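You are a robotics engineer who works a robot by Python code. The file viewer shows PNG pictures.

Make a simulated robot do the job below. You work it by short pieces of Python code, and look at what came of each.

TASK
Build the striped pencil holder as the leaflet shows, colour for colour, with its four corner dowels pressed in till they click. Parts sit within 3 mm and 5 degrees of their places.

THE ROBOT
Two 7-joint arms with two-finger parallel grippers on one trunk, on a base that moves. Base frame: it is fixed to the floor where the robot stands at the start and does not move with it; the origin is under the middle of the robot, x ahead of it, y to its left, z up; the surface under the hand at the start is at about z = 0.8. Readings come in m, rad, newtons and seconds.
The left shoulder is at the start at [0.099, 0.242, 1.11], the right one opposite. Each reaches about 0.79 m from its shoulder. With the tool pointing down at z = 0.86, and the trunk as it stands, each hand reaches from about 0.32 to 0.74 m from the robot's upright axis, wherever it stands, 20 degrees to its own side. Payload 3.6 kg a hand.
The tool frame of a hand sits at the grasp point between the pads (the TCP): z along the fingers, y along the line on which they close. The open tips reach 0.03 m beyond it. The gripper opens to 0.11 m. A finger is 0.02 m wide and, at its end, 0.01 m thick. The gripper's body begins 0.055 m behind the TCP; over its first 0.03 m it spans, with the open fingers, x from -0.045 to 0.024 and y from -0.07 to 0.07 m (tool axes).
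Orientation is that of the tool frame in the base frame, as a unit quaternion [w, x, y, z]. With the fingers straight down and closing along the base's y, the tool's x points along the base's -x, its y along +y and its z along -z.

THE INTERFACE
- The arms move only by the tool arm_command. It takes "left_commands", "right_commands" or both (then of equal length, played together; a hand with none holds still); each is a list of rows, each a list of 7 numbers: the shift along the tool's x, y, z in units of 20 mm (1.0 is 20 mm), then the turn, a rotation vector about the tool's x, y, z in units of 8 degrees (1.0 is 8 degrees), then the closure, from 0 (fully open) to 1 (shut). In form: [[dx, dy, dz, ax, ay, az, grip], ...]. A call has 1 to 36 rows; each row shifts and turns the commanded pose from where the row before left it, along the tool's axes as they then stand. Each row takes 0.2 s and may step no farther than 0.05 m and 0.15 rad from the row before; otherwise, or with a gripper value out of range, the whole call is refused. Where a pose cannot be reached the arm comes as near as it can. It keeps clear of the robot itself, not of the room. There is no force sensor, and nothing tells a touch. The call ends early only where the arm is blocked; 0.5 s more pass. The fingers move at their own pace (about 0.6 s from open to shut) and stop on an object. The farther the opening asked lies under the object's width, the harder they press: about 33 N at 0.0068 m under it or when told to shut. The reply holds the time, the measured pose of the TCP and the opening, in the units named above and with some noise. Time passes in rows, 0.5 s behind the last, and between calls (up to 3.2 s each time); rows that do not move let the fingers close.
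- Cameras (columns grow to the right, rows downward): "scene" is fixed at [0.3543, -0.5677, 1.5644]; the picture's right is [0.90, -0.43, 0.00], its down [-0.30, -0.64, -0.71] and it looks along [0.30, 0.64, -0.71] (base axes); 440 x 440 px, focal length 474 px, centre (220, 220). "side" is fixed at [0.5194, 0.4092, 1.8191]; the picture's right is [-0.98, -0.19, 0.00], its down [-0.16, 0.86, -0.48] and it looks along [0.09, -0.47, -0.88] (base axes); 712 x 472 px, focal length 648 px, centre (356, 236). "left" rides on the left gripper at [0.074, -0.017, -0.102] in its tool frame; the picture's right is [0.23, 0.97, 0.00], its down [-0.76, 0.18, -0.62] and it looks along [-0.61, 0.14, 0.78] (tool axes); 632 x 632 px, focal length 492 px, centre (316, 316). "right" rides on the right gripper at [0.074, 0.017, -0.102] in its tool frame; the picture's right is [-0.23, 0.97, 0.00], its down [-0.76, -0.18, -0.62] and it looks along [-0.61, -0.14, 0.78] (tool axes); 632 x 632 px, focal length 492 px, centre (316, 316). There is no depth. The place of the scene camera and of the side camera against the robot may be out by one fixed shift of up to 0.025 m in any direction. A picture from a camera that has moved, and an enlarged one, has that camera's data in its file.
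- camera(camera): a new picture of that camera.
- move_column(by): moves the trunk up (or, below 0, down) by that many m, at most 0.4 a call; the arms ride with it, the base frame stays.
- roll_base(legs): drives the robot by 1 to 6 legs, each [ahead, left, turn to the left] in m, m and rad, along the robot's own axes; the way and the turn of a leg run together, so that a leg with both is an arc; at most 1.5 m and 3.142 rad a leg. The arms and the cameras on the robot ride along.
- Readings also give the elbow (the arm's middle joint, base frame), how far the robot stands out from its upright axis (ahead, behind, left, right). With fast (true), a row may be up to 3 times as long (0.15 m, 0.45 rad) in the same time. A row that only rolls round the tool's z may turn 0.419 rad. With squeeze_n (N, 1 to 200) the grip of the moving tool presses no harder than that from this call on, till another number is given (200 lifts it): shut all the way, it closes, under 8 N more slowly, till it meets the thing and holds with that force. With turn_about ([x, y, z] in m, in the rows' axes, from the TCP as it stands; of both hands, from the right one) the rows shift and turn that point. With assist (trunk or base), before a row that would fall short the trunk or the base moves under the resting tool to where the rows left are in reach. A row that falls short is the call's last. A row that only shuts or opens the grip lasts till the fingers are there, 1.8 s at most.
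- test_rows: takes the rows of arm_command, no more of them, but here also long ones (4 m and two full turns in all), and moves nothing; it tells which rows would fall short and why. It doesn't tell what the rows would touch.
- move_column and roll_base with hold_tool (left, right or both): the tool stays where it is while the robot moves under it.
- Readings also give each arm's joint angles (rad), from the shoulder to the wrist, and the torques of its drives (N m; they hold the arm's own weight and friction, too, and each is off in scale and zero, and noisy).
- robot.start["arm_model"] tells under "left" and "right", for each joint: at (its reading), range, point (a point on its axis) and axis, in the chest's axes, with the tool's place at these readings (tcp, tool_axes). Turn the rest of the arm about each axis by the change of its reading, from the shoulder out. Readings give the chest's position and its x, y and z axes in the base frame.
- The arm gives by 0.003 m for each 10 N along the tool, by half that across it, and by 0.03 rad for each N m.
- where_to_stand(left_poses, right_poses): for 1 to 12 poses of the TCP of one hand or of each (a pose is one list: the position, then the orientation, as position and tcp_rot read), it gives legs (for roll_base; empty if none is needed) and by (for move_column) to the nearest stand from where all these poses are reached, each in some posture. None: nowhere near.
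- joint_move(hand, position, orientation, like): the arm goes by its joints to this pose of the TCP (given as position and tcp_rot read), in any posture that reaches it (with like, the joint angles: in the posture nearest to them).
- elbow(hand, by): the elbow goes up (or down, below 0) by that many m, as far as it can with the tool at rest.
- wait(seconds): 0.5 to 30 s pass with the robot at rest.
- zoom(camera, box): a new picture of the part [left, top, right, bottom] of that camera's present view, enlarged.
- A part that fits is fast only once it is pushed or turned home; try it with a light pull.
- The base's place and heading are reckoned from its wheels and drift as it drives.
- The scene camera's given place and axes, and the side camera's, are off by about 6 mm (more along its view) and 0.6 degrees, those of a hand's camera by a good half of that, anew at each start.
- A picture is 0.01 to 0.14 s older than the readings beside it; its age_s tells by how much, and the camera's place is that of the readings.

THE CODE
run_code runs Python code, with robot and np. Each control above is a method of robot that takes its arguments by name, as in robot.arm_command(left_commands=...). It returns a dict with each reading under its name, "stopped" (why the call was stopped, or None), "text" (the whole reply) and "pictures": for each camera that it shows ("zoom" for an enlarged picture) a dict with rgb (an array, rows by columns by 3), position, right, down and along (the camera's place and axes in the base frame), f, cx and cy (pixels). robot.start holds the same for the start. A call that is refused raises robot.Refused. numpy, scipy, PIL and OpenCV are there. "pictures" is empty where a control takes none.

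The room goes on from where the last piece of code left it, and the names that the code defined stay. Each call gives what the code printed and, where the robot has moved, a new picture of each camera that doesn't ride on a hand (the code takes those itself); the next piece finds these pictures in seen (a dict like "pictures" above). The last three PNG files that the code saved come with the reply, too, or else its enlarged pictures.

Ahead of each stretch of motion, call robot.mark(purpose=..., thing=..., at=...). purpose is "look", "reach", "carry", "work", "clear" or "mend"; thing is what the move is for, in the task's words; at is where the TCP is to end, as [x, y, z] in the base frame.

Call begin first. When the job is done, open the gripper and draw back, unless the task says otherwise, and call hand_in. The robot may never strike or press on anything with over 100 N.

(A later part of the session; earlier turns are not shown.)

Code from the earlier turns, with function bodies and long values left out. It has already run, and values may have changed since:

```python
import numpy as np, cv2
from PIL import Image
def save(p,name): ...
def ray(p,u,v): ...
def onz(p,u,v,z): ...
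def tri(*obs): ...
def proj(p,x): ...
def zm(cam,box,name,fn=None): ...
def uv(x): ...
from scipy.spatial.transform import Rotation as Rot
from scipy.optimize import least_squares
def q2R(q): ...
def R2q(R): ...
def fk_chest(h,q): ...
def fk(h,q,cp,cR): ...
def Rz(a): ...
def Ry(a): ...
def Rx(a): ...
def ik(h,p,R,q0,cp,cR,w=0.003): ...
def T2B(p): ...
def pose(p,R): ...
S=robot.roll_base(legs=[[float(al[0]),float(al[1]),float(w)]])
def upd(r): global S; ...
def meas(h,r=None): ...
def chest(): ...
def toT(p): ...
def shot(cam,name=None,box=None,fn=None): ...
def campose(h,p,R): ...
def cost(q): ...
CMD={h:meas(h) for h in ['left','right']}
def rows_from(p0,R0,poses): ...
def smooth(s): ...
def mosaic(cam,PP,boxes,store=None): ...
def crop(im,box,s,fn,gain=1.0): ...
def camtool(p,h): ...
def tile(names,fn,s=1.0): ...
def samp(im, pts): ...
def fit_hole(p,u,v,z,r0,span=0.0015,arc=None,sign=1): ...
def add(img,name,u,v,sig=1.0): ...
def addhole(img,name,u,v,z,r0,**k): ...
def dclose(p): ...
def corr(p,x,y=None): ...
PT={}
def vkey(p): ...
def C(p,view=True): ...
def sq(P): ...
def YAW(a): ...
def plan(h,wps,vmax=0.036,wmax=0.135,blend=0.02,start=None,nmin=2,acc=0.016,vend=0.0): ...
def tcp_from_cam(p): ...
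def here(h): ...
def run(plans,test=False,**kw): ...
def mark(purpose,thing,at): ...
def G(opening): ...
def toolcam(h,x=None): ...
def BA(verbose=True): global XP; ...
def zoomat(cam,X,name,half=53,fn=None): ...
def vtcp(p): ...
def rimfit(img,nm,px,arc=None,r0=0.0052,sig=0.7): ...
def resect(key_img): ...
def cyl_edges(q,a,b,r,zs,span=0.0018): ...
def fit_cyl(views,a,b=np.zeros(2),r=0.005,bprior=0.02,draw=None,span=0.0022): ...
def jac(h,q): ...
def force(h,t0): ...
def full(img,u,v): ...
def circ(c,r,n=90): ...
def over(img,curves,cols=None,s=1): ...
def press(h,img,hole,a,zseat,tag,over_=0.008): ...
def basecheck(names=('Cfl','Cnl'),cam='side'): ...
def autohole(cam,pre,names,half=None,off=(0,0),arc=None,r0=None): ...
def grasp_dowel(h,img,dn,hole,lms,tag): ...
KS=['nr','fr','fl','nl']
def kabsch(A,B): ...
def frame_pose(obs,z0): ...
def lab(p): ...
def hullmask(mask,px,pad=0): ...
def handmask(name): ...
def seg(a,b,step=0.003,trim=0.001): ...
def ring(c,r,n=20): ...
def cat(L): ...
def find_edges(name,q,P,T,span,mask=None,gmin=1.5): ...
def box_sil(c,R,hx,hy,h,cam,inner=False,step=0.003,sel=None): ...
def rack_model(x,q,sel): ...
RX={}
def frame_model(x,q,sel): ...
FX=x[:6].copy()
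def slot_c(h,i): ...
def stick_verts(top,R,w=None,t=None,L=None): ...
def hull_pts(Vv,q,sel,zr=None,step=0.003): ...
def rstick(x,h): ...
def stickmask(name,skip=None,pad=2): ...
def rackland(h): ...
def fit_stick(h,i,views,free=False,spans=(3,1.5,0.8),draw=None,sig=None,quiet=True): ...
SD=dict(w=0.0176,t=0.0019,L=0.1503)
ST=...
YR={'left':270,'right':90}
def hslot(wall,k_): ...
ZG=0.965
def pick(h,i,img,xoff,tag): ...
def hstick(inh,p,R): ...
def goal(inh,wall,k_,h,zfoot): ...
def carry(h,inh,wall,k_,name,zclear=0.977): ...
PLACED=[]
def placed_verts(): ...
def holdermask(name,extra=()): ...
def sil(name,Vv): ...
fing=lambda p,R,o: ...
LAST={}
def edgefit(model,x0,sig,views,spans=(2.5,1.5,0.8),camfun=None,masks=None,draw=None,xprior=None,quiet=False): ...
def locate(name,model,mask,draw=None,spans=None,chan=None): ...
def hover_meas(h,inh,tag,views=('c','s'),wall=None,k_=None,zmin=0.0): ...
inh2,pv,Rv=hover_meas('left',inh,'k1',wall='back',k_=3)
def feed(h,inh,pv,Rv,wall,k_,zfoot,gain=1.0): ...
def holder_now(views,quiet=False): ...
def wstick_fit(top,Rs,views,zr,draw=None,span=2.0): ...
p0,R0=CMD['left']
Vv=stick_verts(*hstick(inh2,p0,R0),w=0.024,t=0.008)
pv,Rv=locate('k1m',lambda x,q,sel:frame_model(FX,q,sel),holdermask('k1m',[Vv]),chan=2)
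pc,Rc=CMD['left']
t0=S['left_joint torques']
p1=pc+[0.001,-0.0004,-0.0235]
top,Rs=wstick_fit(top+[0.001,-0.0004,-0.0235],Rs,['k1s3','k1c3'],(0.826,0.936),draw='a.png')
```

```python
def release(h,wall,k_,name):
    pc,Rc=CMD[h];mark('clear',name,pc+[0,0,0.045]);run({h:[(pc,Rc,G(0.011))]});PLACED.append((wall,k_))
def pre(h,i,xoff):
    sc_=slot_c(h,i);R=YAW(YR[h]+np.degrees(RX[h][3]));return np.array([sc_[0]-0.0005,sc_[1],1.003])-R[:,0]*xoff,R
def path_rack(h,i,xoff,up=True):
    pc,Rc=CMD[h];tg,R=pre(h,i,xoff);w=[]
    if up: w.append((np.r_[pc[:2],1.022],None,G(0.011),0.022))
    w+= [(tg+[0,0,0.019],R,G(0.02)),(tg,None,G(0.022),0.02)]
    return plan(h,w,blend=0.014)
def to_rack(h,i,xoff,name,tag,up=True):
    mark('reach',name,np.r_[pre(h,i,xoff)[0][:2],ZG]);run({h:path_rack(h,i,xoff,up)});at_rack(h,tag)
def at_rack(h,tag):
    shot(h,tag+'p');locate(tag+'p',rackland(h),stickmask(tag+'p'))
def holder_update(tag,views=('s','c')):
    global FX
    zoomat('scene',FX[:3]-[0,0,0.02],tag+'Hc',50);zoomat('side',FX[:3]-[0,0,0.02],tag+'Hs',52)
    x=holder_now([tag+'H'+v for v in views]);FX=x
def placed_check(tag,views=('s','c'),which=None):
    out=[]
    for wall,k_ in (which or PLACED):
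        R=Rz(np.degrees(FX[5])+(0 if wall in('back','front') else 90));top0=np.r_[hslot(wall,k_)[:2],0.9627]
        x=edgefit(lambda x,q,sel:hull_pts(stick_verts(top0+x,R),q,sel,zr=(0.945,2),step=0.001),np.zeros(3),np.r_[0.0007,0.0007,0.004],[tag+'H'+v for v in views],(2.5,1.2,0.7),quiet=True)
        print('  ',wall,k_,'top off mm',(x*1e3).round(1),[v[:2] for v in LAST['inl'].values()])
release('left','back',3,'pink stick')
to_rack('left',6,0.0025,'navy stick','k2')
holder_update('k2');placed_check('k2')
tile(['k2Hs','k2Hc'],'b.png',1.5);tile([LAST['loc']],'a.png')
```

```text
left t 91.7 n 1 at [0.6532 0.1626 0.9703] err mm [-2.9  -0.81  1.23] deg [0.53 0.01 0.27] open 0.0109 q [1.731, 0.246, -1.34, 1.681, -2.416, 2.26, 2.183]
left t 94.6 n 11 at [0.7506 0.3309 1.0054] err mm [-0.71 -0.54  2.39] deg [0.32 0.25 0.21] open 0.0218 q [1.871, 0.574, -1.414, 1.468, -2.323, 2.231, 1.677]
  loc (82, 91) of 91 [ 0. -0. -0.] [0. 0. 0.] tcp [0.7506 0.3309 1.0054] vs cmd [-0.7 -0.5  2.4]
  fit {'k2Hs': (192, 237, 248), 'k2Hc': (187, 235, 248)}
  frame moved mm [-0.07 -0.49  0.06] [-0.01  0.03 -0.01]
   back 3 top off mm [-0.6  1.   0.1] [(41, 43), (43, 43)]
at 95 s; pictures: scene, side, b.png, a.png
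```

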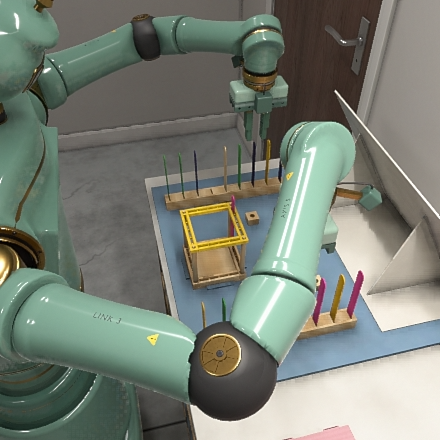

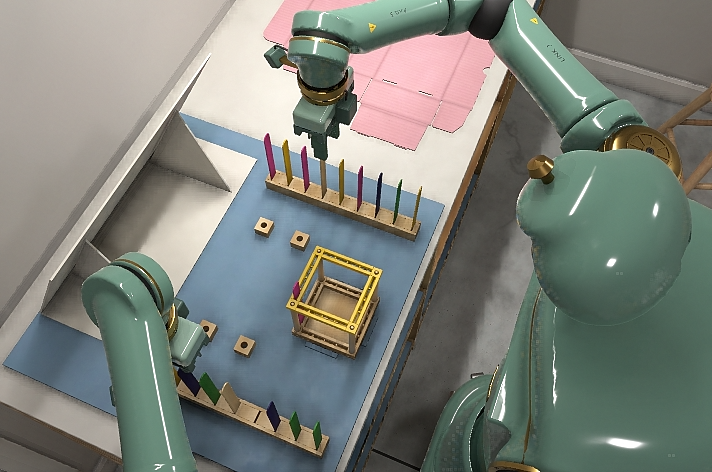

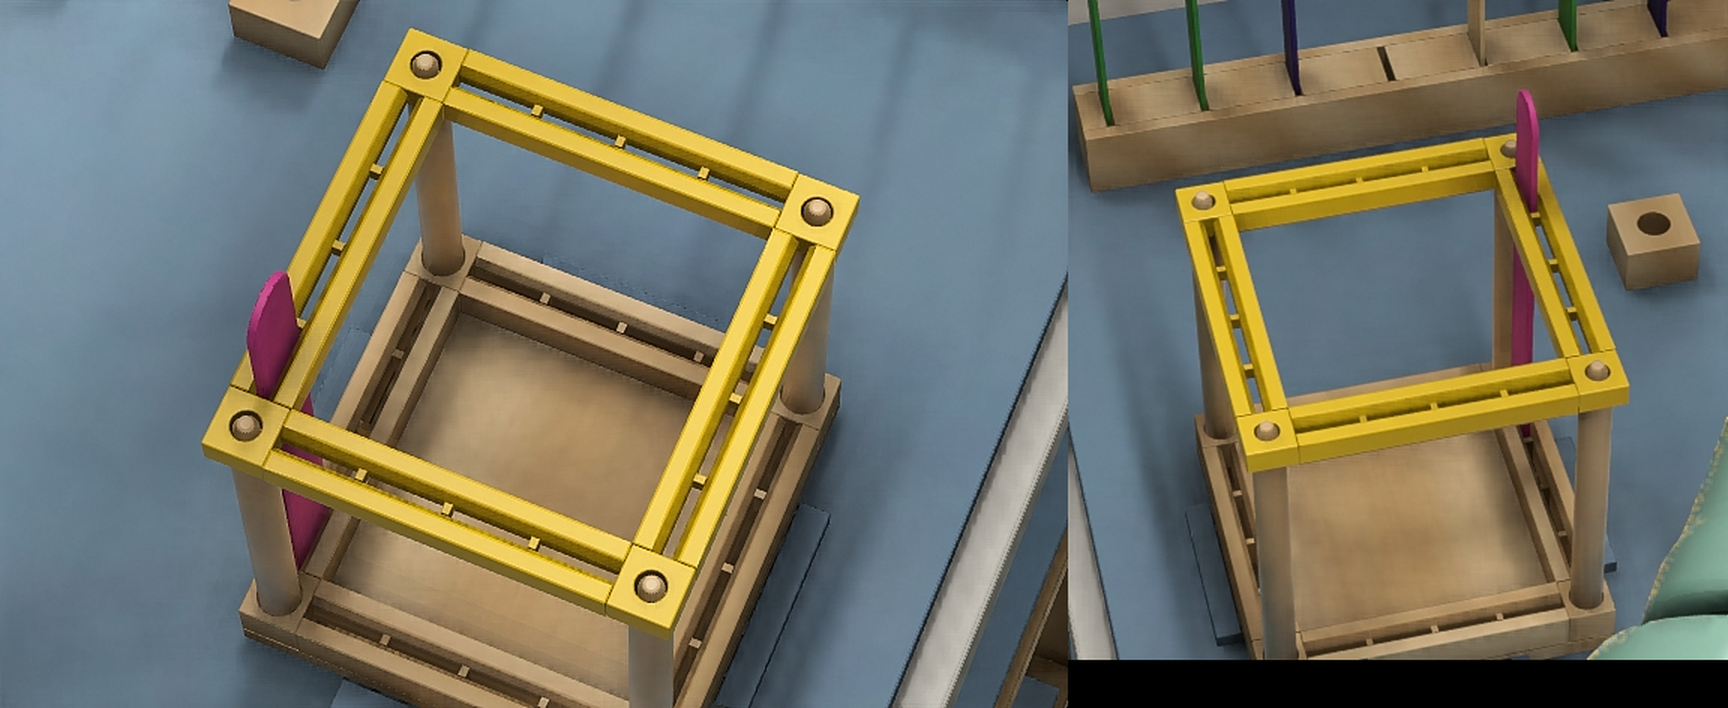

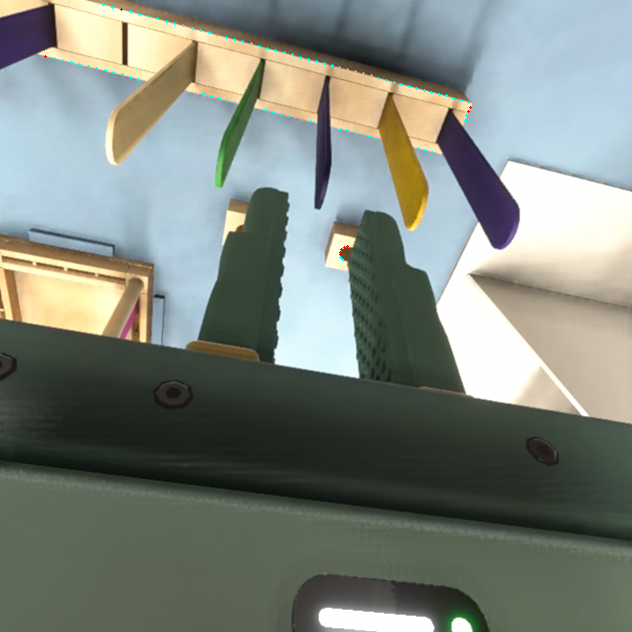

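```python
_lsq=least_squares
def least_squares(f,x0,**k):
    if 'bounds' in k: return _lsq(f,x0,**k)
    x0=np.array(x0,float);s=_lsq(lambda d:f(x0+d),np.zeros(len(x0)),**k);s.x=x0+s.x;return s
def rackland2(h,name,skip=None):
    q=C(name);m=stickmask(name,pad=3);P,T,_=rack_model(RX[h],None,None);P,T=cat([(P,T)]+[ring(PT['S'+k_],0.00575,16) for k_ in KS])
    ii=np.clip(proj(q,P).astype(int),0,631);ok=m[ii[:,1],ii[:,0]]==0;L=[(P[ok],T[ok])]
    for i,x in ST[h].items():
        if i!=skip and abs(x[0]-q['position'][0])<0.125:
            a,b,_=hull_pts(stick_verts(*rstick(x,h)),q,None,zr=(0.838,0.88),step=0.004);L.append((a,b))
    P,T=cat(L);return lambda x,q,sel:(P,T,0)
def at_rack(h,tag,suffix='p',skip=None):
    nm=tag+suffix;shot(h,nm);return locate(nm,rackland2(h,nm,skip),handmask(nm))
def pick(h,i,img,xoff,tag):
    ST[h][i]=fit_stick(h,i,[img],spans=(2.5,1.2,0.8));x=ST[h][i];sc_=slot_c(h,i)
    print('stick',((x[:2]-sc_[:2])*1e3).round(1),((x[3:5]-sc_[:2])*1e3).round(1),round(x[2],4),LAST['inl'])
    R=YAW(YR[h]+np.degrees(RX[h][3]));pg=np.array([sc_[0]-0.0001,x[1],ZG])-R[:,0]*xoff
    pv,Rv=vtcp(img);CMD[h]=(0.7*pv+0.3*CMD[h][0],Rv)
    run({h:plan(h,[(np.r_[pg[:2],0.992],R,G(0.02),0.02),(pg,None,G(0.018),0.016)],blend=0.005)})
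    pv,Rv=at_rack(h,tag,'g')
    e=Rv.T@(pv-pg);print('grasp err tool mm',(e*1e3).round(1),np.degrees(Rot.from_matrix(Rv@R.T).as_rotvec()).round(2))
    assert np.abs(e).max()<0.0045
    CMD[h]=(pv,Rv);p1=pv+(pg-pv)*np.array([0.9,0.7,0])
    run({h:[(p1,Rv,G(0.016)),(p1,Rv,1.0)] if np.linalg.norm(p1-pv)>0.0008 else [(pv,Rv,1.0)]})
    pv,Rv=at_rack(h,tag,'k',skip=i);CMD[h]=(0.5*(pv+CMD[h][0]),Rv)
    top,Rs=rstick(x,h);top=Rv.T@(top-pv);up=Rv.T@Rs[:,2]
    inh=np.array([top[0],0,top[2]-0.0006,np.arctan2(-up[0],-up[2]),0,0]);print('in hand',inh,S[h+'_opening'])
    del ST[h][i];return inh
def hover(h,inh,tag,wall,k_,views=('c','s')):
    shot(h,tag+'h');zoomat('scene',hslot(wall,k_)+[0,0,0.04],tag+'c',42);zoomat('side',hslot(wall,k_)+[0,0,0.04],tag+'s',48)
    return hover_meas(h,inh,tag,views,wall,k_)
at_rack('left','k2')
inh=pick('left',6,'k2p',0.0025,'k2')
carry('left',inh,'back',2,'navy stick')
inh2,pv,Rv=hover('left',inh,'k2','back',2)
```

```text
loc (195, 210) of 210 [-0.4 -0.1 -0.3] [ 0.01 -0.03  0.07] tcp [0.7503 0.3309 1.0051] vs cmd [-1.1 -0.6  2.1]
stick [-2.   0.4] [-0.5  0.1] 0.9568 {'k2p': (119, 123, 123)}
left t 95.7 n 4 at [0.7498 0.3321 0.9653] err mm [-2.    0.18  0.26] deg [-0.25 -0.12  0.21] open 0.0187 q [1.775, 0.595, -1.395, 1.504, -2.34, 2.149, 1.73]
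  loc (168, 191) of 189 [0.3 0.5 2.1] [-0.02 -0.03  0.04] tcp [0.75   0.3326 0.9673] vs cmd [-1.7  0.6  2.3]
grasp err tool mm [ 0.6 -1.7 -2.3] [-0.27 -0.12  0.16]
left t 96.4 n 2 at [0.7505 0.3306 0.966 ] err mm [-1.05 -1.46 -1.3 ] deg [-0.08  0.3   0.05] open 0.0009 q [1.777, 0.592, -1.396, 1.491, -2.337, 2.149, 1.721]
  loc (153, 184) of 182 [1.5 2.  0.5] [ 0.   -0.    0.12] tcp [0.752  0.3327 0.9666] vs cmd [ 0.4  0.6 -0.8]
in hand [0.0018 0.     0.0092 0.003  0.     0.    ] 0.0009
left t 99.6 n 14 at [0.6546 0.1396 1.0928] err mm [-0.35 -0.65 -2.47] deg [-0.   -0.23  0.16] open 0.0007 q [2.025, 0.145, -1.312, 1.478, -2.262, 2.389, 2.063]
  loc (141, 151) of 154 [0.5 0.3 0.6] [-0.01 -0.02  0.04] tcp [0.6551 0.1399 1.0934] vs cmd [ 0.2 -0.4 -1.8]
  fit {'k2z': (25, 111, 129), 'k2c': (122, 122, 129), 'k2s': (113, 115, 129)}
  inh mm [ 1.7 -0.8  8.6] deg [-0.02  0.43  0.02] foot-slot mm [ 1.2 -1.   7.7] lean deg [-0.67  0.2 ]
at 100 s; pictures: scene, side, a.png
```

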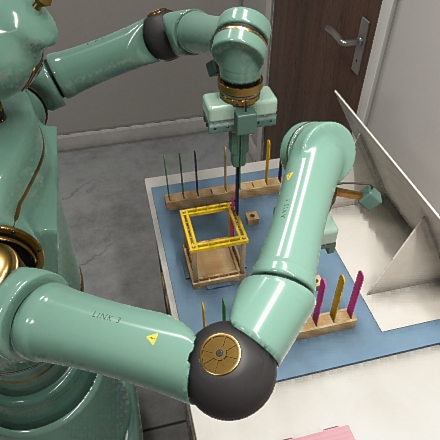

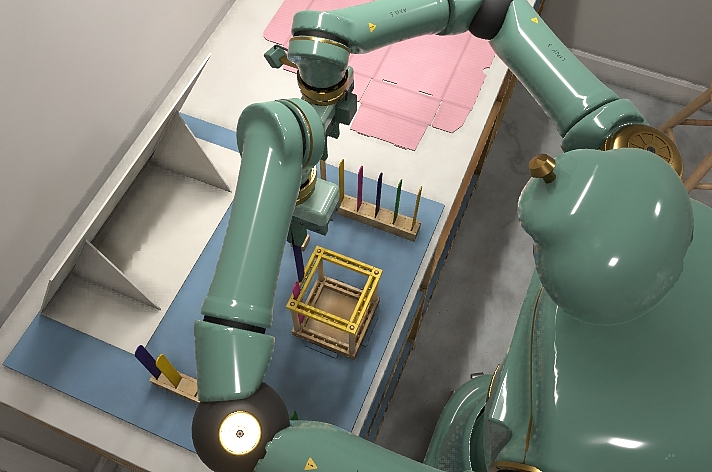

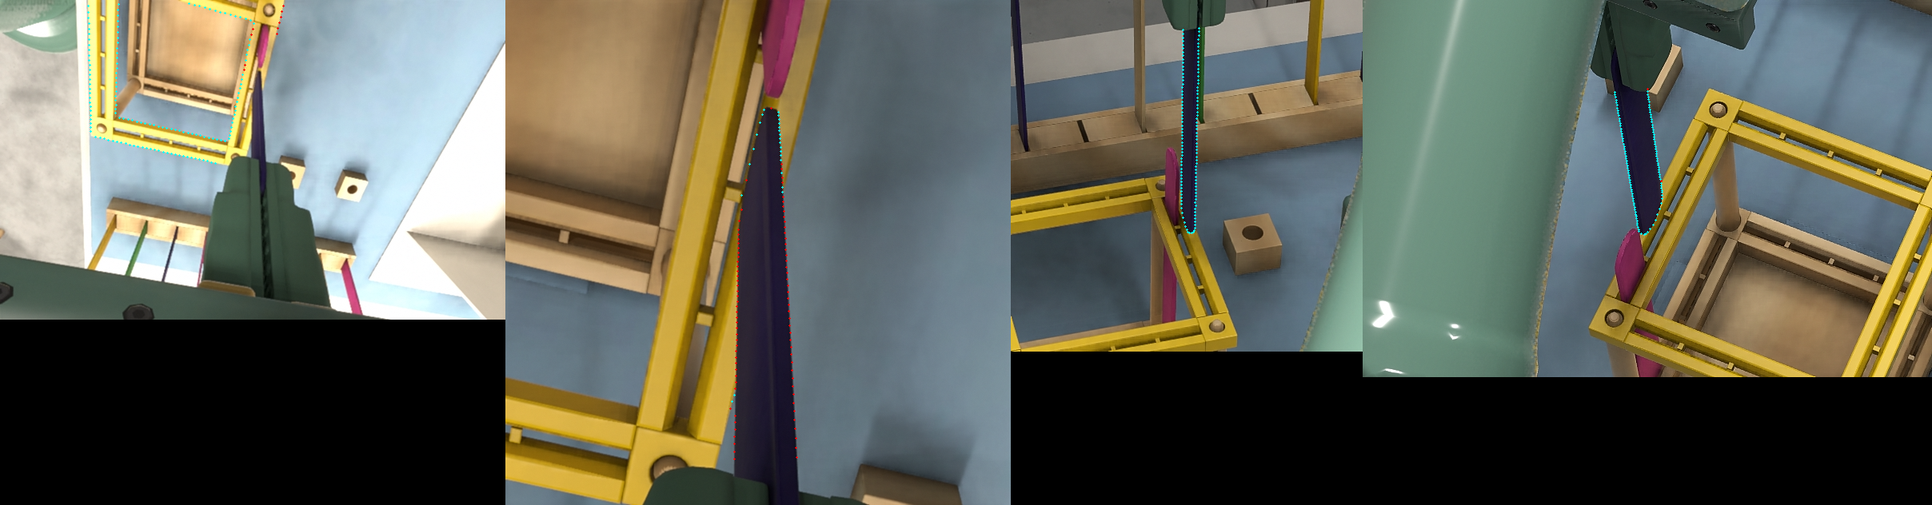

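```python
def feed(h,inh,pv,Rv,wall,k_,zfoot=0.8118,bias=(0,0)):
    CMD[h]=(pv,Rv);t0=S[h+'_joint torques'];b=np.r_[bias,0]
    p1,R1=goal(inh,wall,k_,h,0.9268+0.004);p2,_=goal(inh,wall,k_,h,zfoot);p1[2]=min(p1[2],pv[2]-0.0005);p2=p2+b
    ps=[(p1,R1,1),(p1-[0,0,0.003],R1,1)]+plan(h,[(p1-[0,0,0.016]+0.15*b,None,1,0.007),(p2+[0,0,0.02],None,1,0.02),(p2,None,1,0.007)],start=(p1-[0,0,0.003],R1),blend=0.001)
    run({h:ps});print('  F',force(h,t0).round(1))
def seated(h,inh,tag,wall,k_):
    c=hslot(wall,k_)*0.5+FX[:3]*0.5-[0,0,0.04];shot(h,tag+'e');zoomat('scene',c,tag+'c3',46);zoomat('side',c,tag+'s3',50)
    p0,R0=CMD[h];Vv=stick_verts(*hstick(inh,p0,R0),w=0.024,t=0.008)
    pv,Rv=locate(tag+'e',lambda x,q,sel:frame_model(FX,q,sel),holdermask(tag+'e',[Vv]),chan=2)
    top,Rs=hstick(inh,pv,Rv);print('  foot mm (xy vs slot, z vs floor)',((top-Rs[:,2]*SD['L']-np.r_[hslot(wall,k_)[:2],0.8123])*1e3).round(1),'lean',np.degrees(Rs[:2,2]).round(2))
    tile([np.array(Image.fromarray(LAST['loc']).resize((472,472))),tag+'s3',tag+'c3'],'a.png')
feed('left',inh2,pv,Rv,'back',2,bias=(0.0008,0))
seated('left',inh2,'k2','back',2);holder_now(['k2s3','k2c3'])
```

```text
left t 102.4 n 12 at [0.6533 0.141  0.9727] err mm [-3.25  0.72  2.03] deg [-0.12 -0.24 -0.35] open 0.0005 q [1.756, 0.19, -1.368, 1.628, -2.37, 2.204, 2.213]
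  F [-3.4 -1.3 -6.8]
  loc (126, 147) of 152 [ 1.7 -0.5 -0.2] [ 0.07 -0.05  0.08] tcp [0.655  0.1405 0.9725] vs cmd [-1.6  0.2  1.8]
  foot mm (xy vs slot, z vs floor) [-0.1  0.   1.3] lean [-0.23  0.06]
  fit {'k2s3': (171, 198, 248), 'k2c3': (211, 230, 248)}
  frame moved mm [-0.28  0.74 -0.07] [-0.05  0.05 -0.02]
at 102 s; pictures: scene, side, a.png
```

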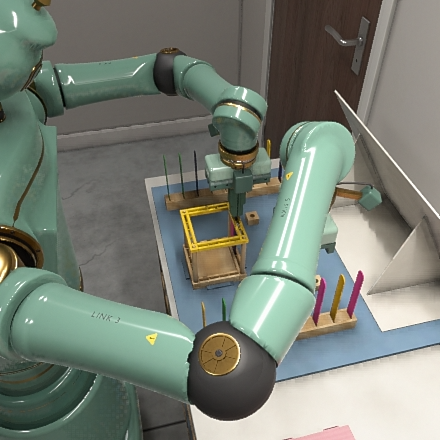

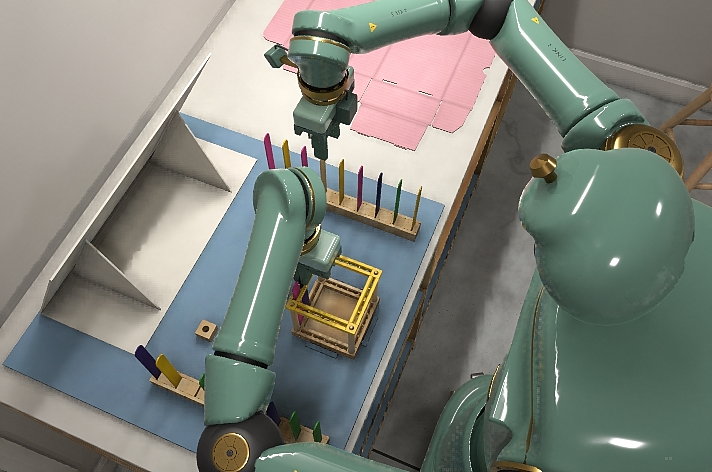

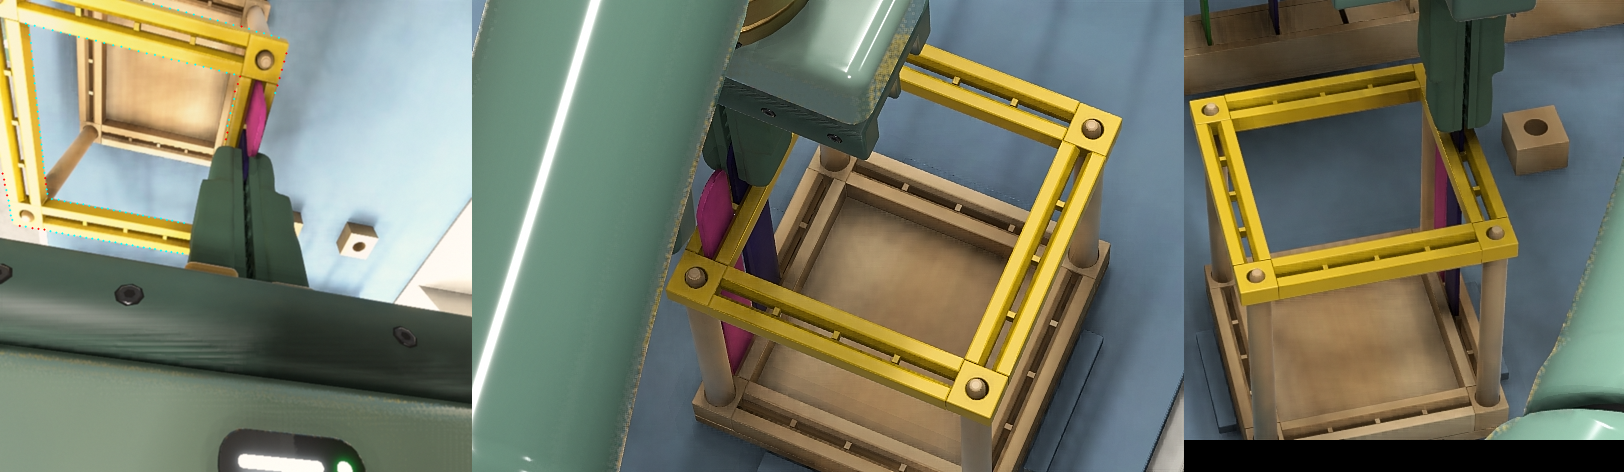

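```python
release('left','back',2,'navy stick')
CMD['right']=(np.array([0.70,-0.06,1.03]),YAW(180))
tg,R=pre('right',2,-0.0025)
mark('reach','navy stick',np.r_[tg[:2],ZG])
pr=plan('right',[(tg+[0,0,0.02],R,G(0.024)),(tg,None,G(0.022),0.02)],blend=0.012)
run({'left':path_rack('left',5,0.0),'right':pr})
at_rack('right','k3');tile([LAST['loc']],'a.png')
holder_update('k3');placed_check('k3')
tile(['k3Hs','k3Hc'],'b.png',1.5)
```

```text
left t 103.1 n 1 at [0.6551 0.1408 0.9697] err mm [-1.5   0.51 -0.99] deg [ 0.38  0.24 -0.42] open 0.0108 q [1.758, 0.183, -1.377, 1.618, -2.368, 2.208, 2.208]
left t 106.6 n 15 at [0.7153 0.335  1.0027] err mm [-2.06  0.81 -0.29] deg [ 0.29  0.02 -0.19] open 0.0218 q [1.869, 0.661, -1.403, 1.656, -2.293, 2.232, 1.773]
right t 106.6 n 15 at [ 0.6112 -0.0671  1.0054] err mm [-1.9   1.62  2.38] deg [-0.03 -0.23 -0.07] open 0.0228 q [1.705, 0.864, -1.155, 2.119, -2.375, 2.431, 1.906]
  loc (211, 222) of 224 [-0.5 -1.5 -1.7] [ 0.02 -0.09 -0.  ] tcp [ 0.6108 -0.0686  1.0037] vs cmd [-2.3  0.1  0.7]
  fit {'k3Hs': (219, 230, 248), 'k3Hc': (115, 140, 248)}
  frame moved mm [-0.4   0.87 -0.03] [ 0.02 -0.06  0.06]
   back 3 top off mm [0.3 0.5 0.2] [(39, 43), (0, 0)]
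   back 2 top off mm [ 0.4  0.1 -0.2] [(41, 43), (0, 0)]
at 107 s; pictures: scene, side, a.png, b.png
```

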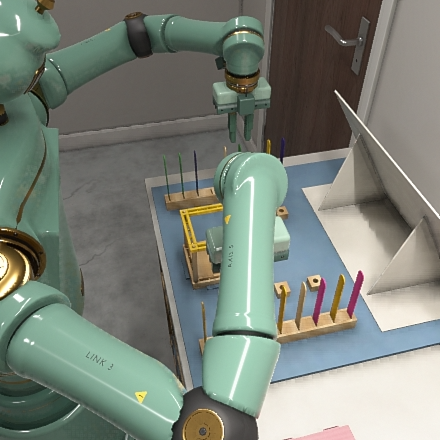

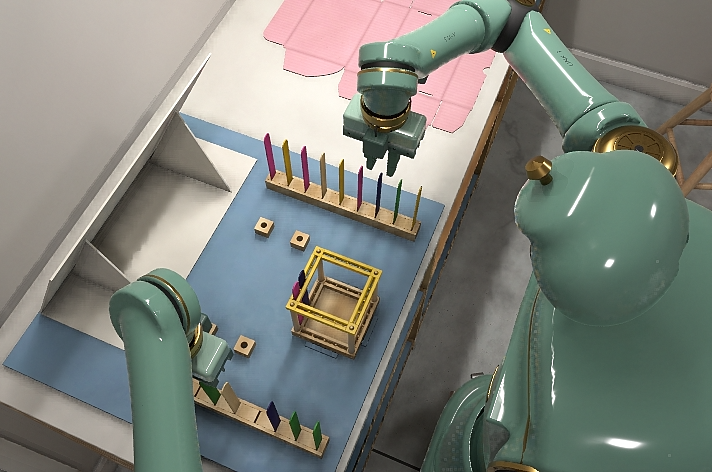

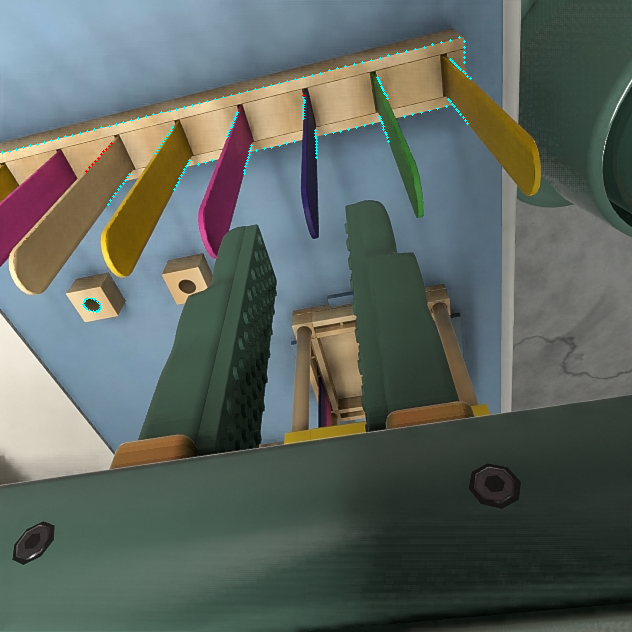

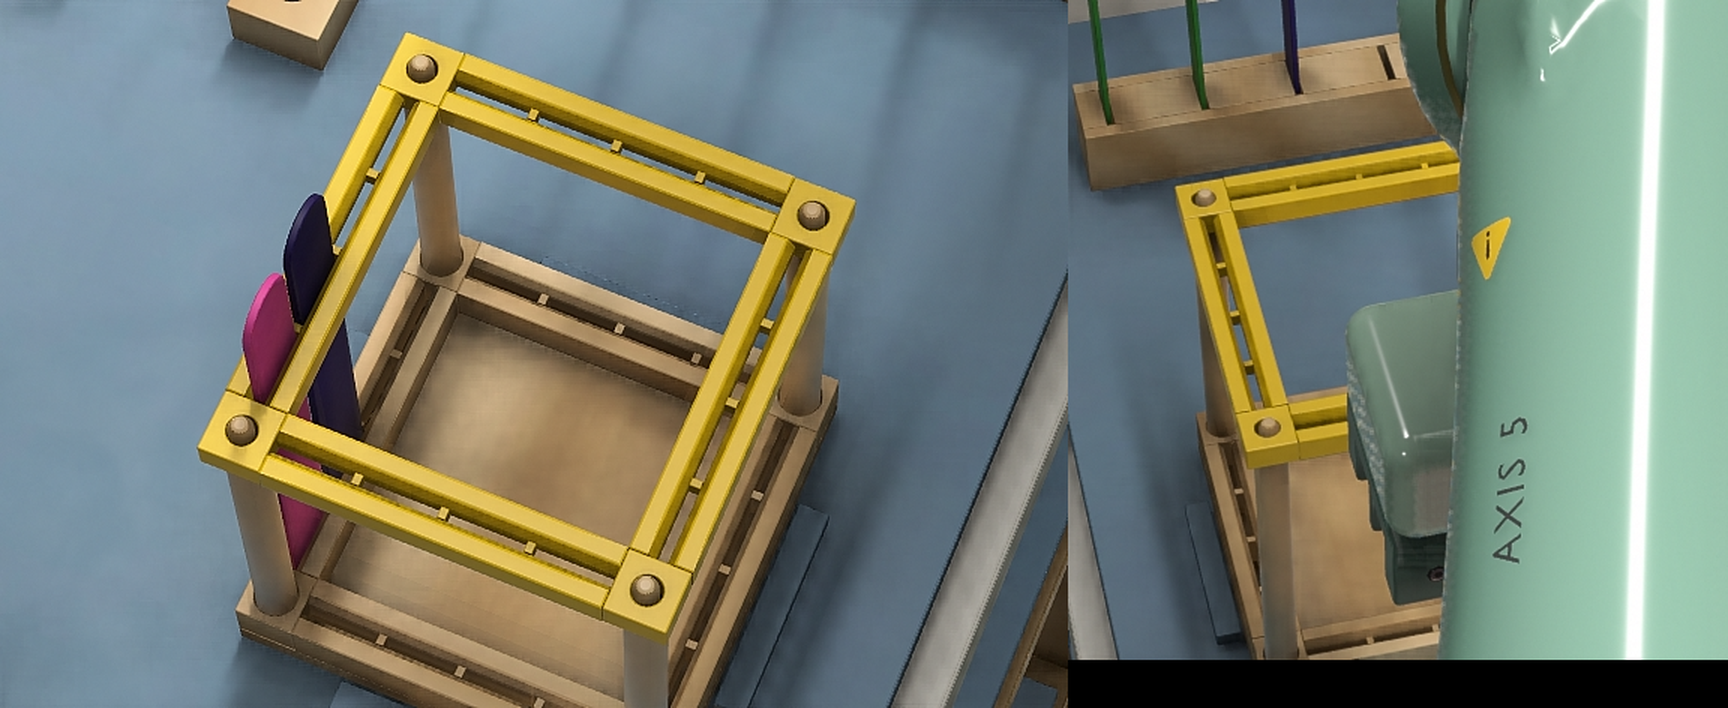

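```python
inh=pick('right',2,'k3p',-0.0025,'k3')
carry('right',inh,'back',1,'navy stick')
inh2,pv,Rv=hover('right',inh,'k3','back',1,views=('s',))
tile(['k3s','k3c'],'b.png')
```

```text
stick [-2.2  0. ] [-0.4  0.2] 0.9568 {'k3p': (121, 123, 123)}
right t 108.1 n 4 at [ 0.615  -0.0674  0.9637] err mm [ 1.43  1.23 -1.29] deg [-0.08 -0.04 -0.28] open 0.0188 q [1.597, 0.874, -1.168, 2.136, -2.419, 2.346, 1.946]
  loc (198, 205) of 206 [-1.7 -1.1 -0.3] [ 0.02  0.06 -0.09] tcp [ 0.6133 -0.0686  0.9634] vs cmd [-0.3  0.1 -1.6]
grasp err tool mm [-0.1  0.3  1.6] [-0.1  -0.04 -0.18]
right t 108.7 n 1 at [ 0.6152 -0.0663  0.9649] err mm [1.93 2.25 1.53] deg [0.06 0.1  0.05] open 0.0007 q [1.599, 0.873, -1.169, 2.133, -2.417, 2.347, 1.943]
  loc (195, 201) of 201 [-1.5 -2.5 -1. ] [ 0.01 -0.02  0.01] tcp [ 0.6137 -0.0688  0.964 ] vs cmd [ 0.4 -0.2  0.6]
in hand [-0.0026  0.      0.0066 -0.0027  0.      0.    ] 0.0007
right t 111.9 n 14 at [0.6569 0.1209 1.0921] err mm [ 2.47  0.75 -0.59] deg [ 0.01 -0.23  0.11] open 0.0007 q [2.019, 0.227, -1.309, 1.548, -2.265, 2.41, 2.039]
  loc (150, 154) of 160 [-2.   0.5  0.3] [ 0.02  0.05 -0.02] tcp [0.655  0.1214 1.0924] vs cmd [ 0.5  1.2 -0.3]
  fit {'k3z': (96, 101, 125), 'k3s': (106, 109, 125)}
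  inh mm [-2.6 -0.1  5.9] deg [-0.02 -0.18  0.28] foot-slot mm [1.6 0.9 9.4] lean deg [-0.37  0.13]
at 112 s; pictures: scene, side, a.png, b.png
```

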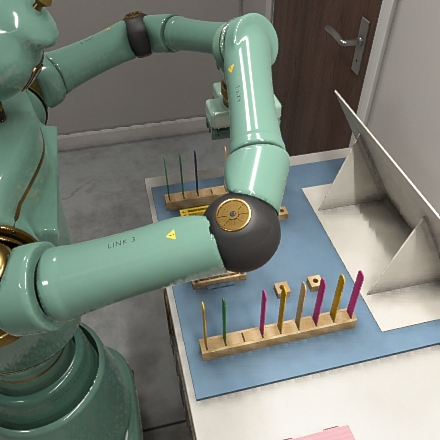

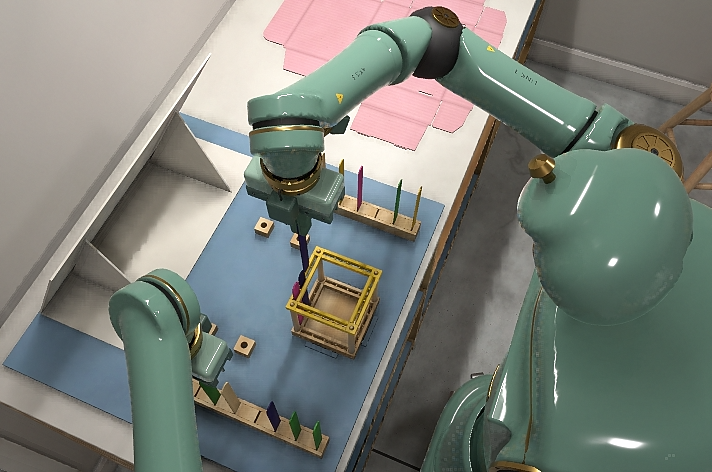

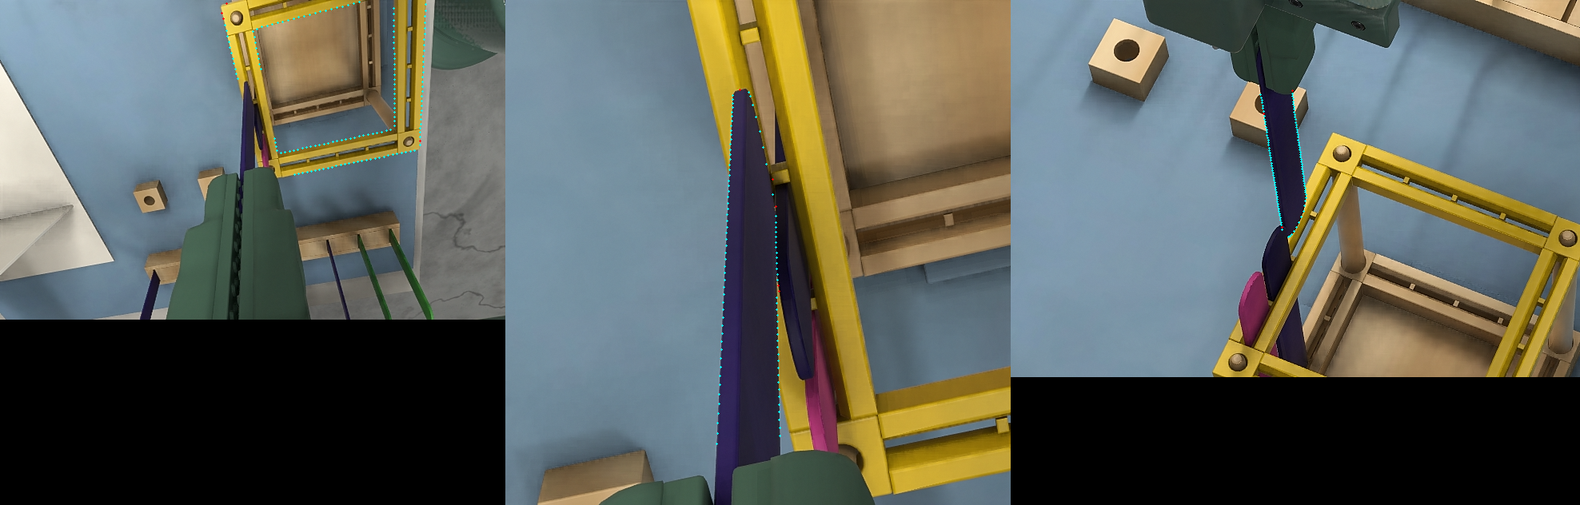

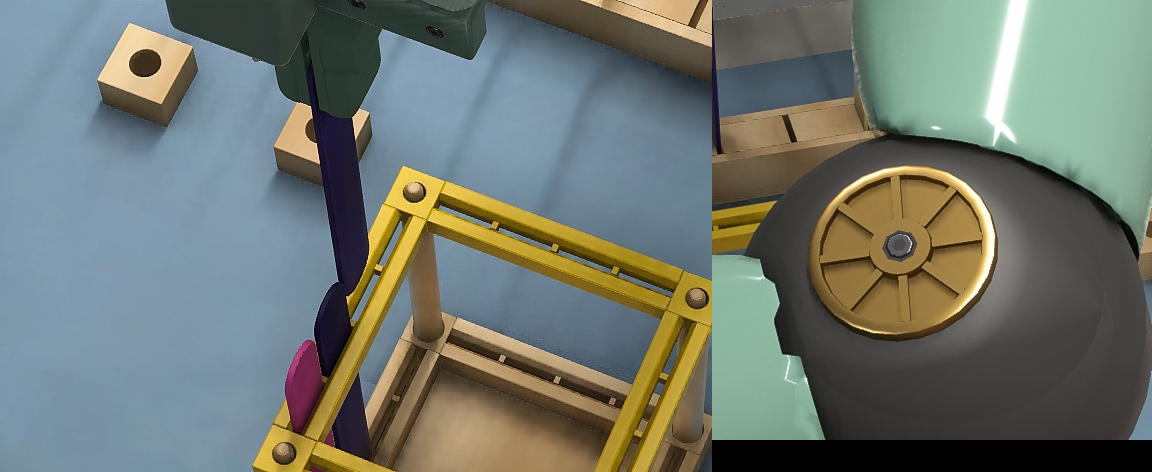

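```python
feed('right',inh2,pv,Rv,'back',1,zfoot=0.8125,bias=(0.0005,0))
seated('right',inh2,'k3','back',1);holder_now(['k3s3'])
```

```text
right t 114.6 n 12 at [0.6551 0.1213 0.9701] err mm [0.27 1.16 1.4 ] deg [0.09 0.1  0.18] open 0.0007 q [1.735, 0.271, -1.337, 1.703, -2.403, 2.25, 2.185]
  F [-3.6  0.4 -1. ]
  loc (129, 145) of 143 [-0.6 -1.1 -0. ] [ 0.04  0.08 -0.07] tcp [0.6546 0.1202 0.9701] vs cmd [-0.3  0.   1.4]
  foot mm (xy vs slot, z vs floor) [-0.2  0.1  1.6] lean [ 0.13 -0.05]
  fit {'k3s3': (150, 196, 248)}
  frame moved mm [-0.26  0.83  2.9 ] [ 0.44 -0.29 -0.03]
at 115 s; pictures: scene, side, a.png
```

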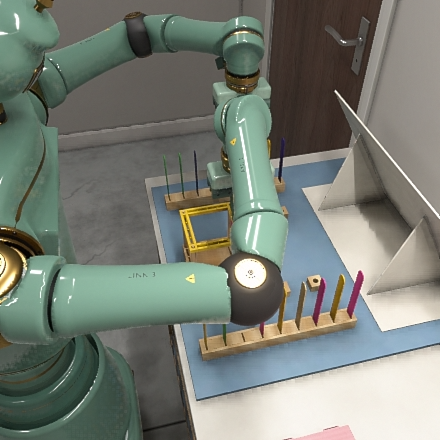

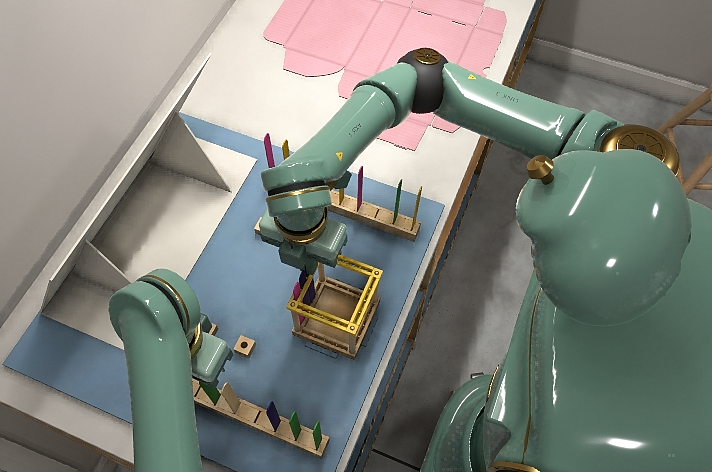

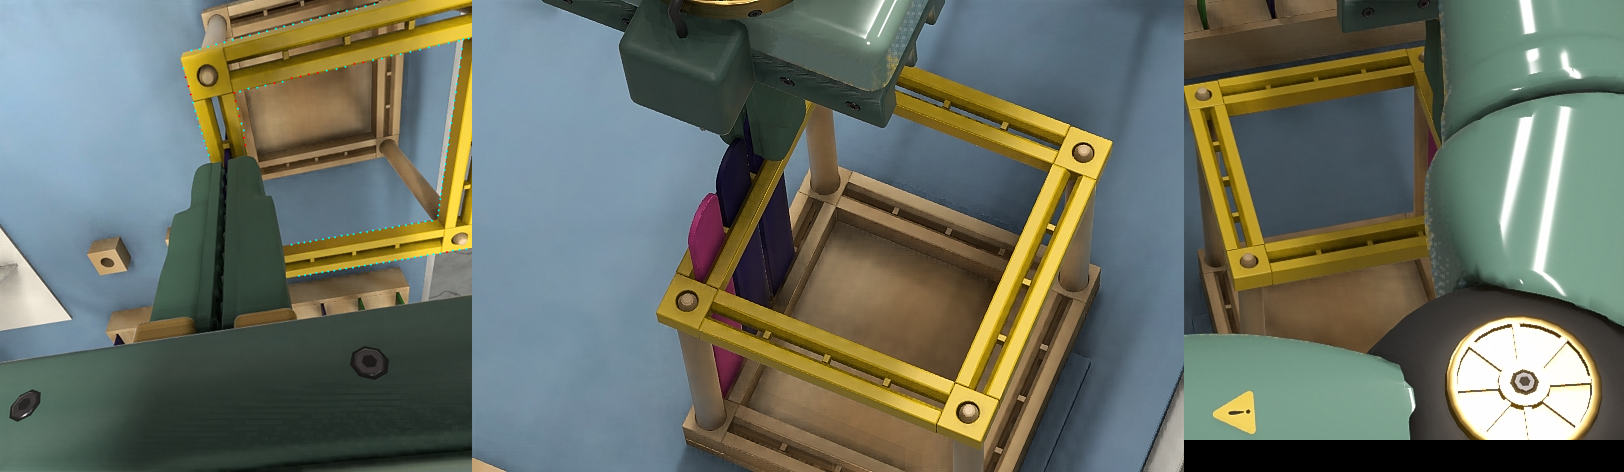

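```python
def holder_now(views,quiet=False):
    masks={v:holdermask(v) for v in views}
    x=edgefit(frame_model,FX,np.r_[0.002,0.002,0.0002,0.001,0.001,0.01],views,spans=(1.8,1.0,0.6),masks=masks,quiet=quiet);print('  frame moved mm',((x-FX)[:3]*1e3).round(2),np.degrees((x-FX)[3:]).round(2));return x
release('right','back',1,'navy stick')
to_rack('right',6,-0.0025,'pink stick','k4')
holder_update('k4');placed_check('k4')
tile(['k4Hs','k4Hc'],'b.png',1.2)
inh=pick('right',6,'k4p',-0.0025,'k4');inh[4]=np.radians(-0.15)
carry('right',inh,'back',0,'pink stick')
inh2,pv,Rv=hover('right',inh,'k4','back',0,views=('s',))
```

```text
right t 115.2 n 1 at [0.6543 0.1218 0.9705] err mm [-0.56  1.62  1.84] deg [0.02 0.16 0.18] open 0.0107 q [1.733, 0.269, -1.337, 1.703, -2.403, 2.25, 2.187]
right t 118.1 n 11 at [ 0.7491 -0.0695  1.0046] err mm [-0.21 -0.17  1.65] deg [-0.04  0.48 -0.05] open 0.022 q [1.887, 0.648, -1.442, 1.491, -2.286, 2.206, 1.649]
  loc (205, 212) of 210 [-1.4 -1.  -2.3] [ 0.02 -0.02 -0.07] tcp [ 0.7477 -0.0705  1.0023] vs cmd [-1.7 -1.2 -0.7]
  fit {'k4Hs': (176, 223, 248), 'k4Hc': (177, 222, 248)}
  frame moved mm [-0.32 -0.28  0.02] [ 0.    0.01 -0.08]
   back 3 top off mm [-0.3  0.9  0.1] [(31, 43), (33, 43)]
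   back 2 top off mm [-0.3  0.3  0.2] [(32, 43), (34, 37)]
   back 1 top off mm [-0.4  0.1  0.2] [(39, 43), (43, 43)]
stick [-2.1 -0.3] [-0.5  0.1] 0.9568 {'k4p': (118, 123, 123)}
right t 119.1 n 4 at [ 0.7492 -0.0668  0.9661] err mm [-0.52  2.78  1.13] deg [ 0.21 -0.13 -0.03] open 0.0189 q [1.796, 0.66, -1.424, 1.524, -2.309, 2.122, 1.709]
  loc (189, 200) of 200 [ 0.1 -2.4 -0.9] [ 0.04 -0.03 -0.03] tcp [ 0.7493 -0.0692  0.9653] vs cmd [-0.4  0.4  0.3]
grasp err tool mm [-0.4  0.4 -0.3] [ 0.17 -0.16 -0.03]
right t 119.7 n 1 at [ 0.7495 -0.0668  0.9659] err mm [0.24 2.46 0.61] deg [ 0.03  0.09 -0.01] open 0.0009 q [1.796, 0.658, -1.424, 1.522, -2.309, 2.122, 1.709]
  loc (190, 195) of 195 [-0.3 -2.4 -2.2] [ 0.01 -0.03 -0.02] tcp [ 0.7492 -0.0692  0.9637] vs cmd [-0.1  0.  -1.6]
in hand [-0.0021  0.      0.0063  0.0001  0.      0.    ] 0.0009
right t 123.0 n 14 at [0.6573 0.1007 1.0908] err mm [ 3.25  0.55 -1.58] deg [ 0.04 -0.37 -0.07] open 0.0009 q [1.99, 0.291, -1.293, 1.6, -2.29, 2.426, 2.018]
  loc (189, 191) of 196 [-1.2 -1.2  0.6] [ 0.02 -0.01  0.03] tcp [0.6561 0.0995 1.0914] vs cmd [ 2.1 -0.7 -0.9]
  fit {'k4z': (99, 105, 127), 'k4s': (100, 111, 127)}
  inh mm [-1.4  0.1  6.8] deg [-0.01 -0.23  0.02] foot-slot mm [ 3.1 -1.2  7.5] lean deg [-0.43 -0.05]
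at 123 s; pictures: scene, side, b.png, a.png
```

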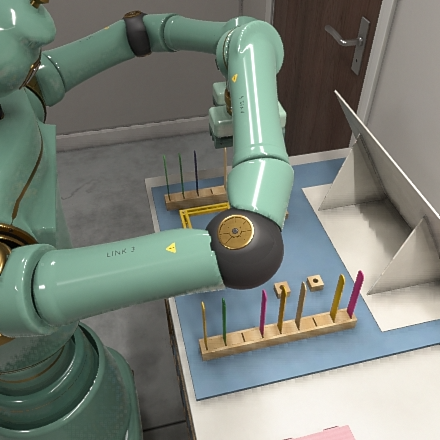

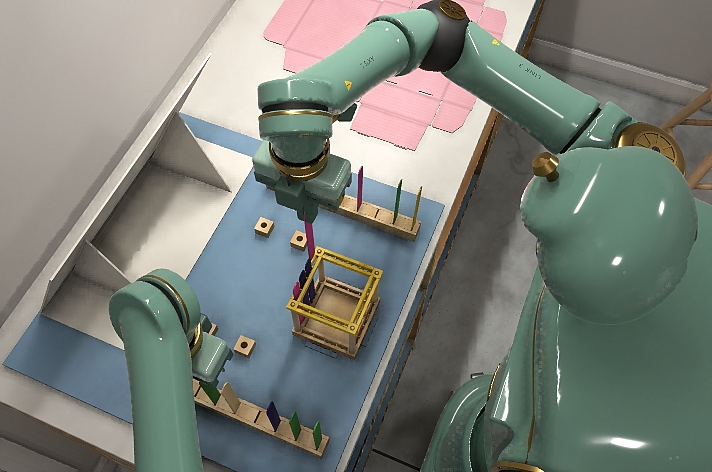

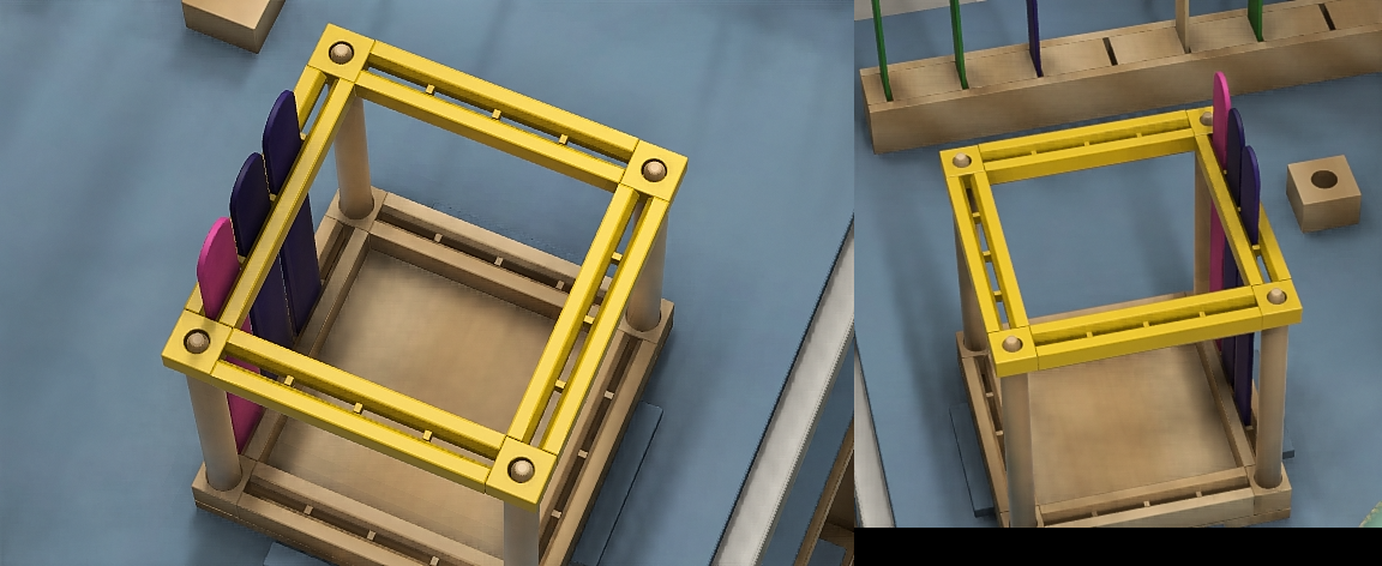

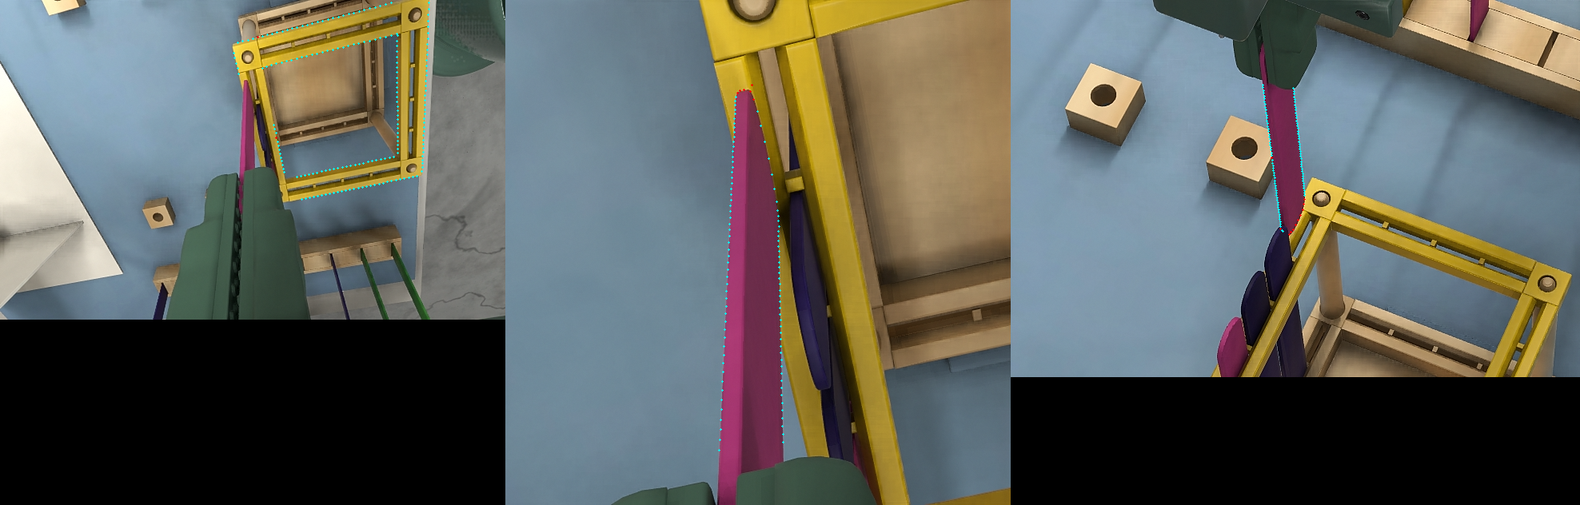

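```python
feed('right',inh2,pv,Rv,'back',0,zfoot=0.8122,bias=(0.0007,0))
seated('right',inh2,'k4','back',0);holder_now(['k4s3'])
```

```text
right t 125.8 n 12 at [0.6538 0.1027 0.9717] err mm [-1.11  1.89  2.37] deg [-0.3   0.16 -0.11] open 0.0009 q [1.721, 0.321, -1.342, 1.737, -2.402, 2.248, 2.176]
  F [-6.4 -1.9  1.8]
  loc (112, 143) of 146 [ 0.5 -3.1 -0.3] [ 0.05 -0.08  0.2 ] tcp [0.6543 0.0996 0.9714] vs cmd [-0.6 -1.2  2.1]
  foot mm (xy vs slot, z vs floor) [-0.5 -2.2  2. ] lean [0.24 0.34]
  fit {'k4s3': (79, 161, 248)}
  frame moved mm [-0.26 -0.45  0.13] [-0.07 -0.01  0.34]
at 126 s; pictures: scene, side, a.png
```

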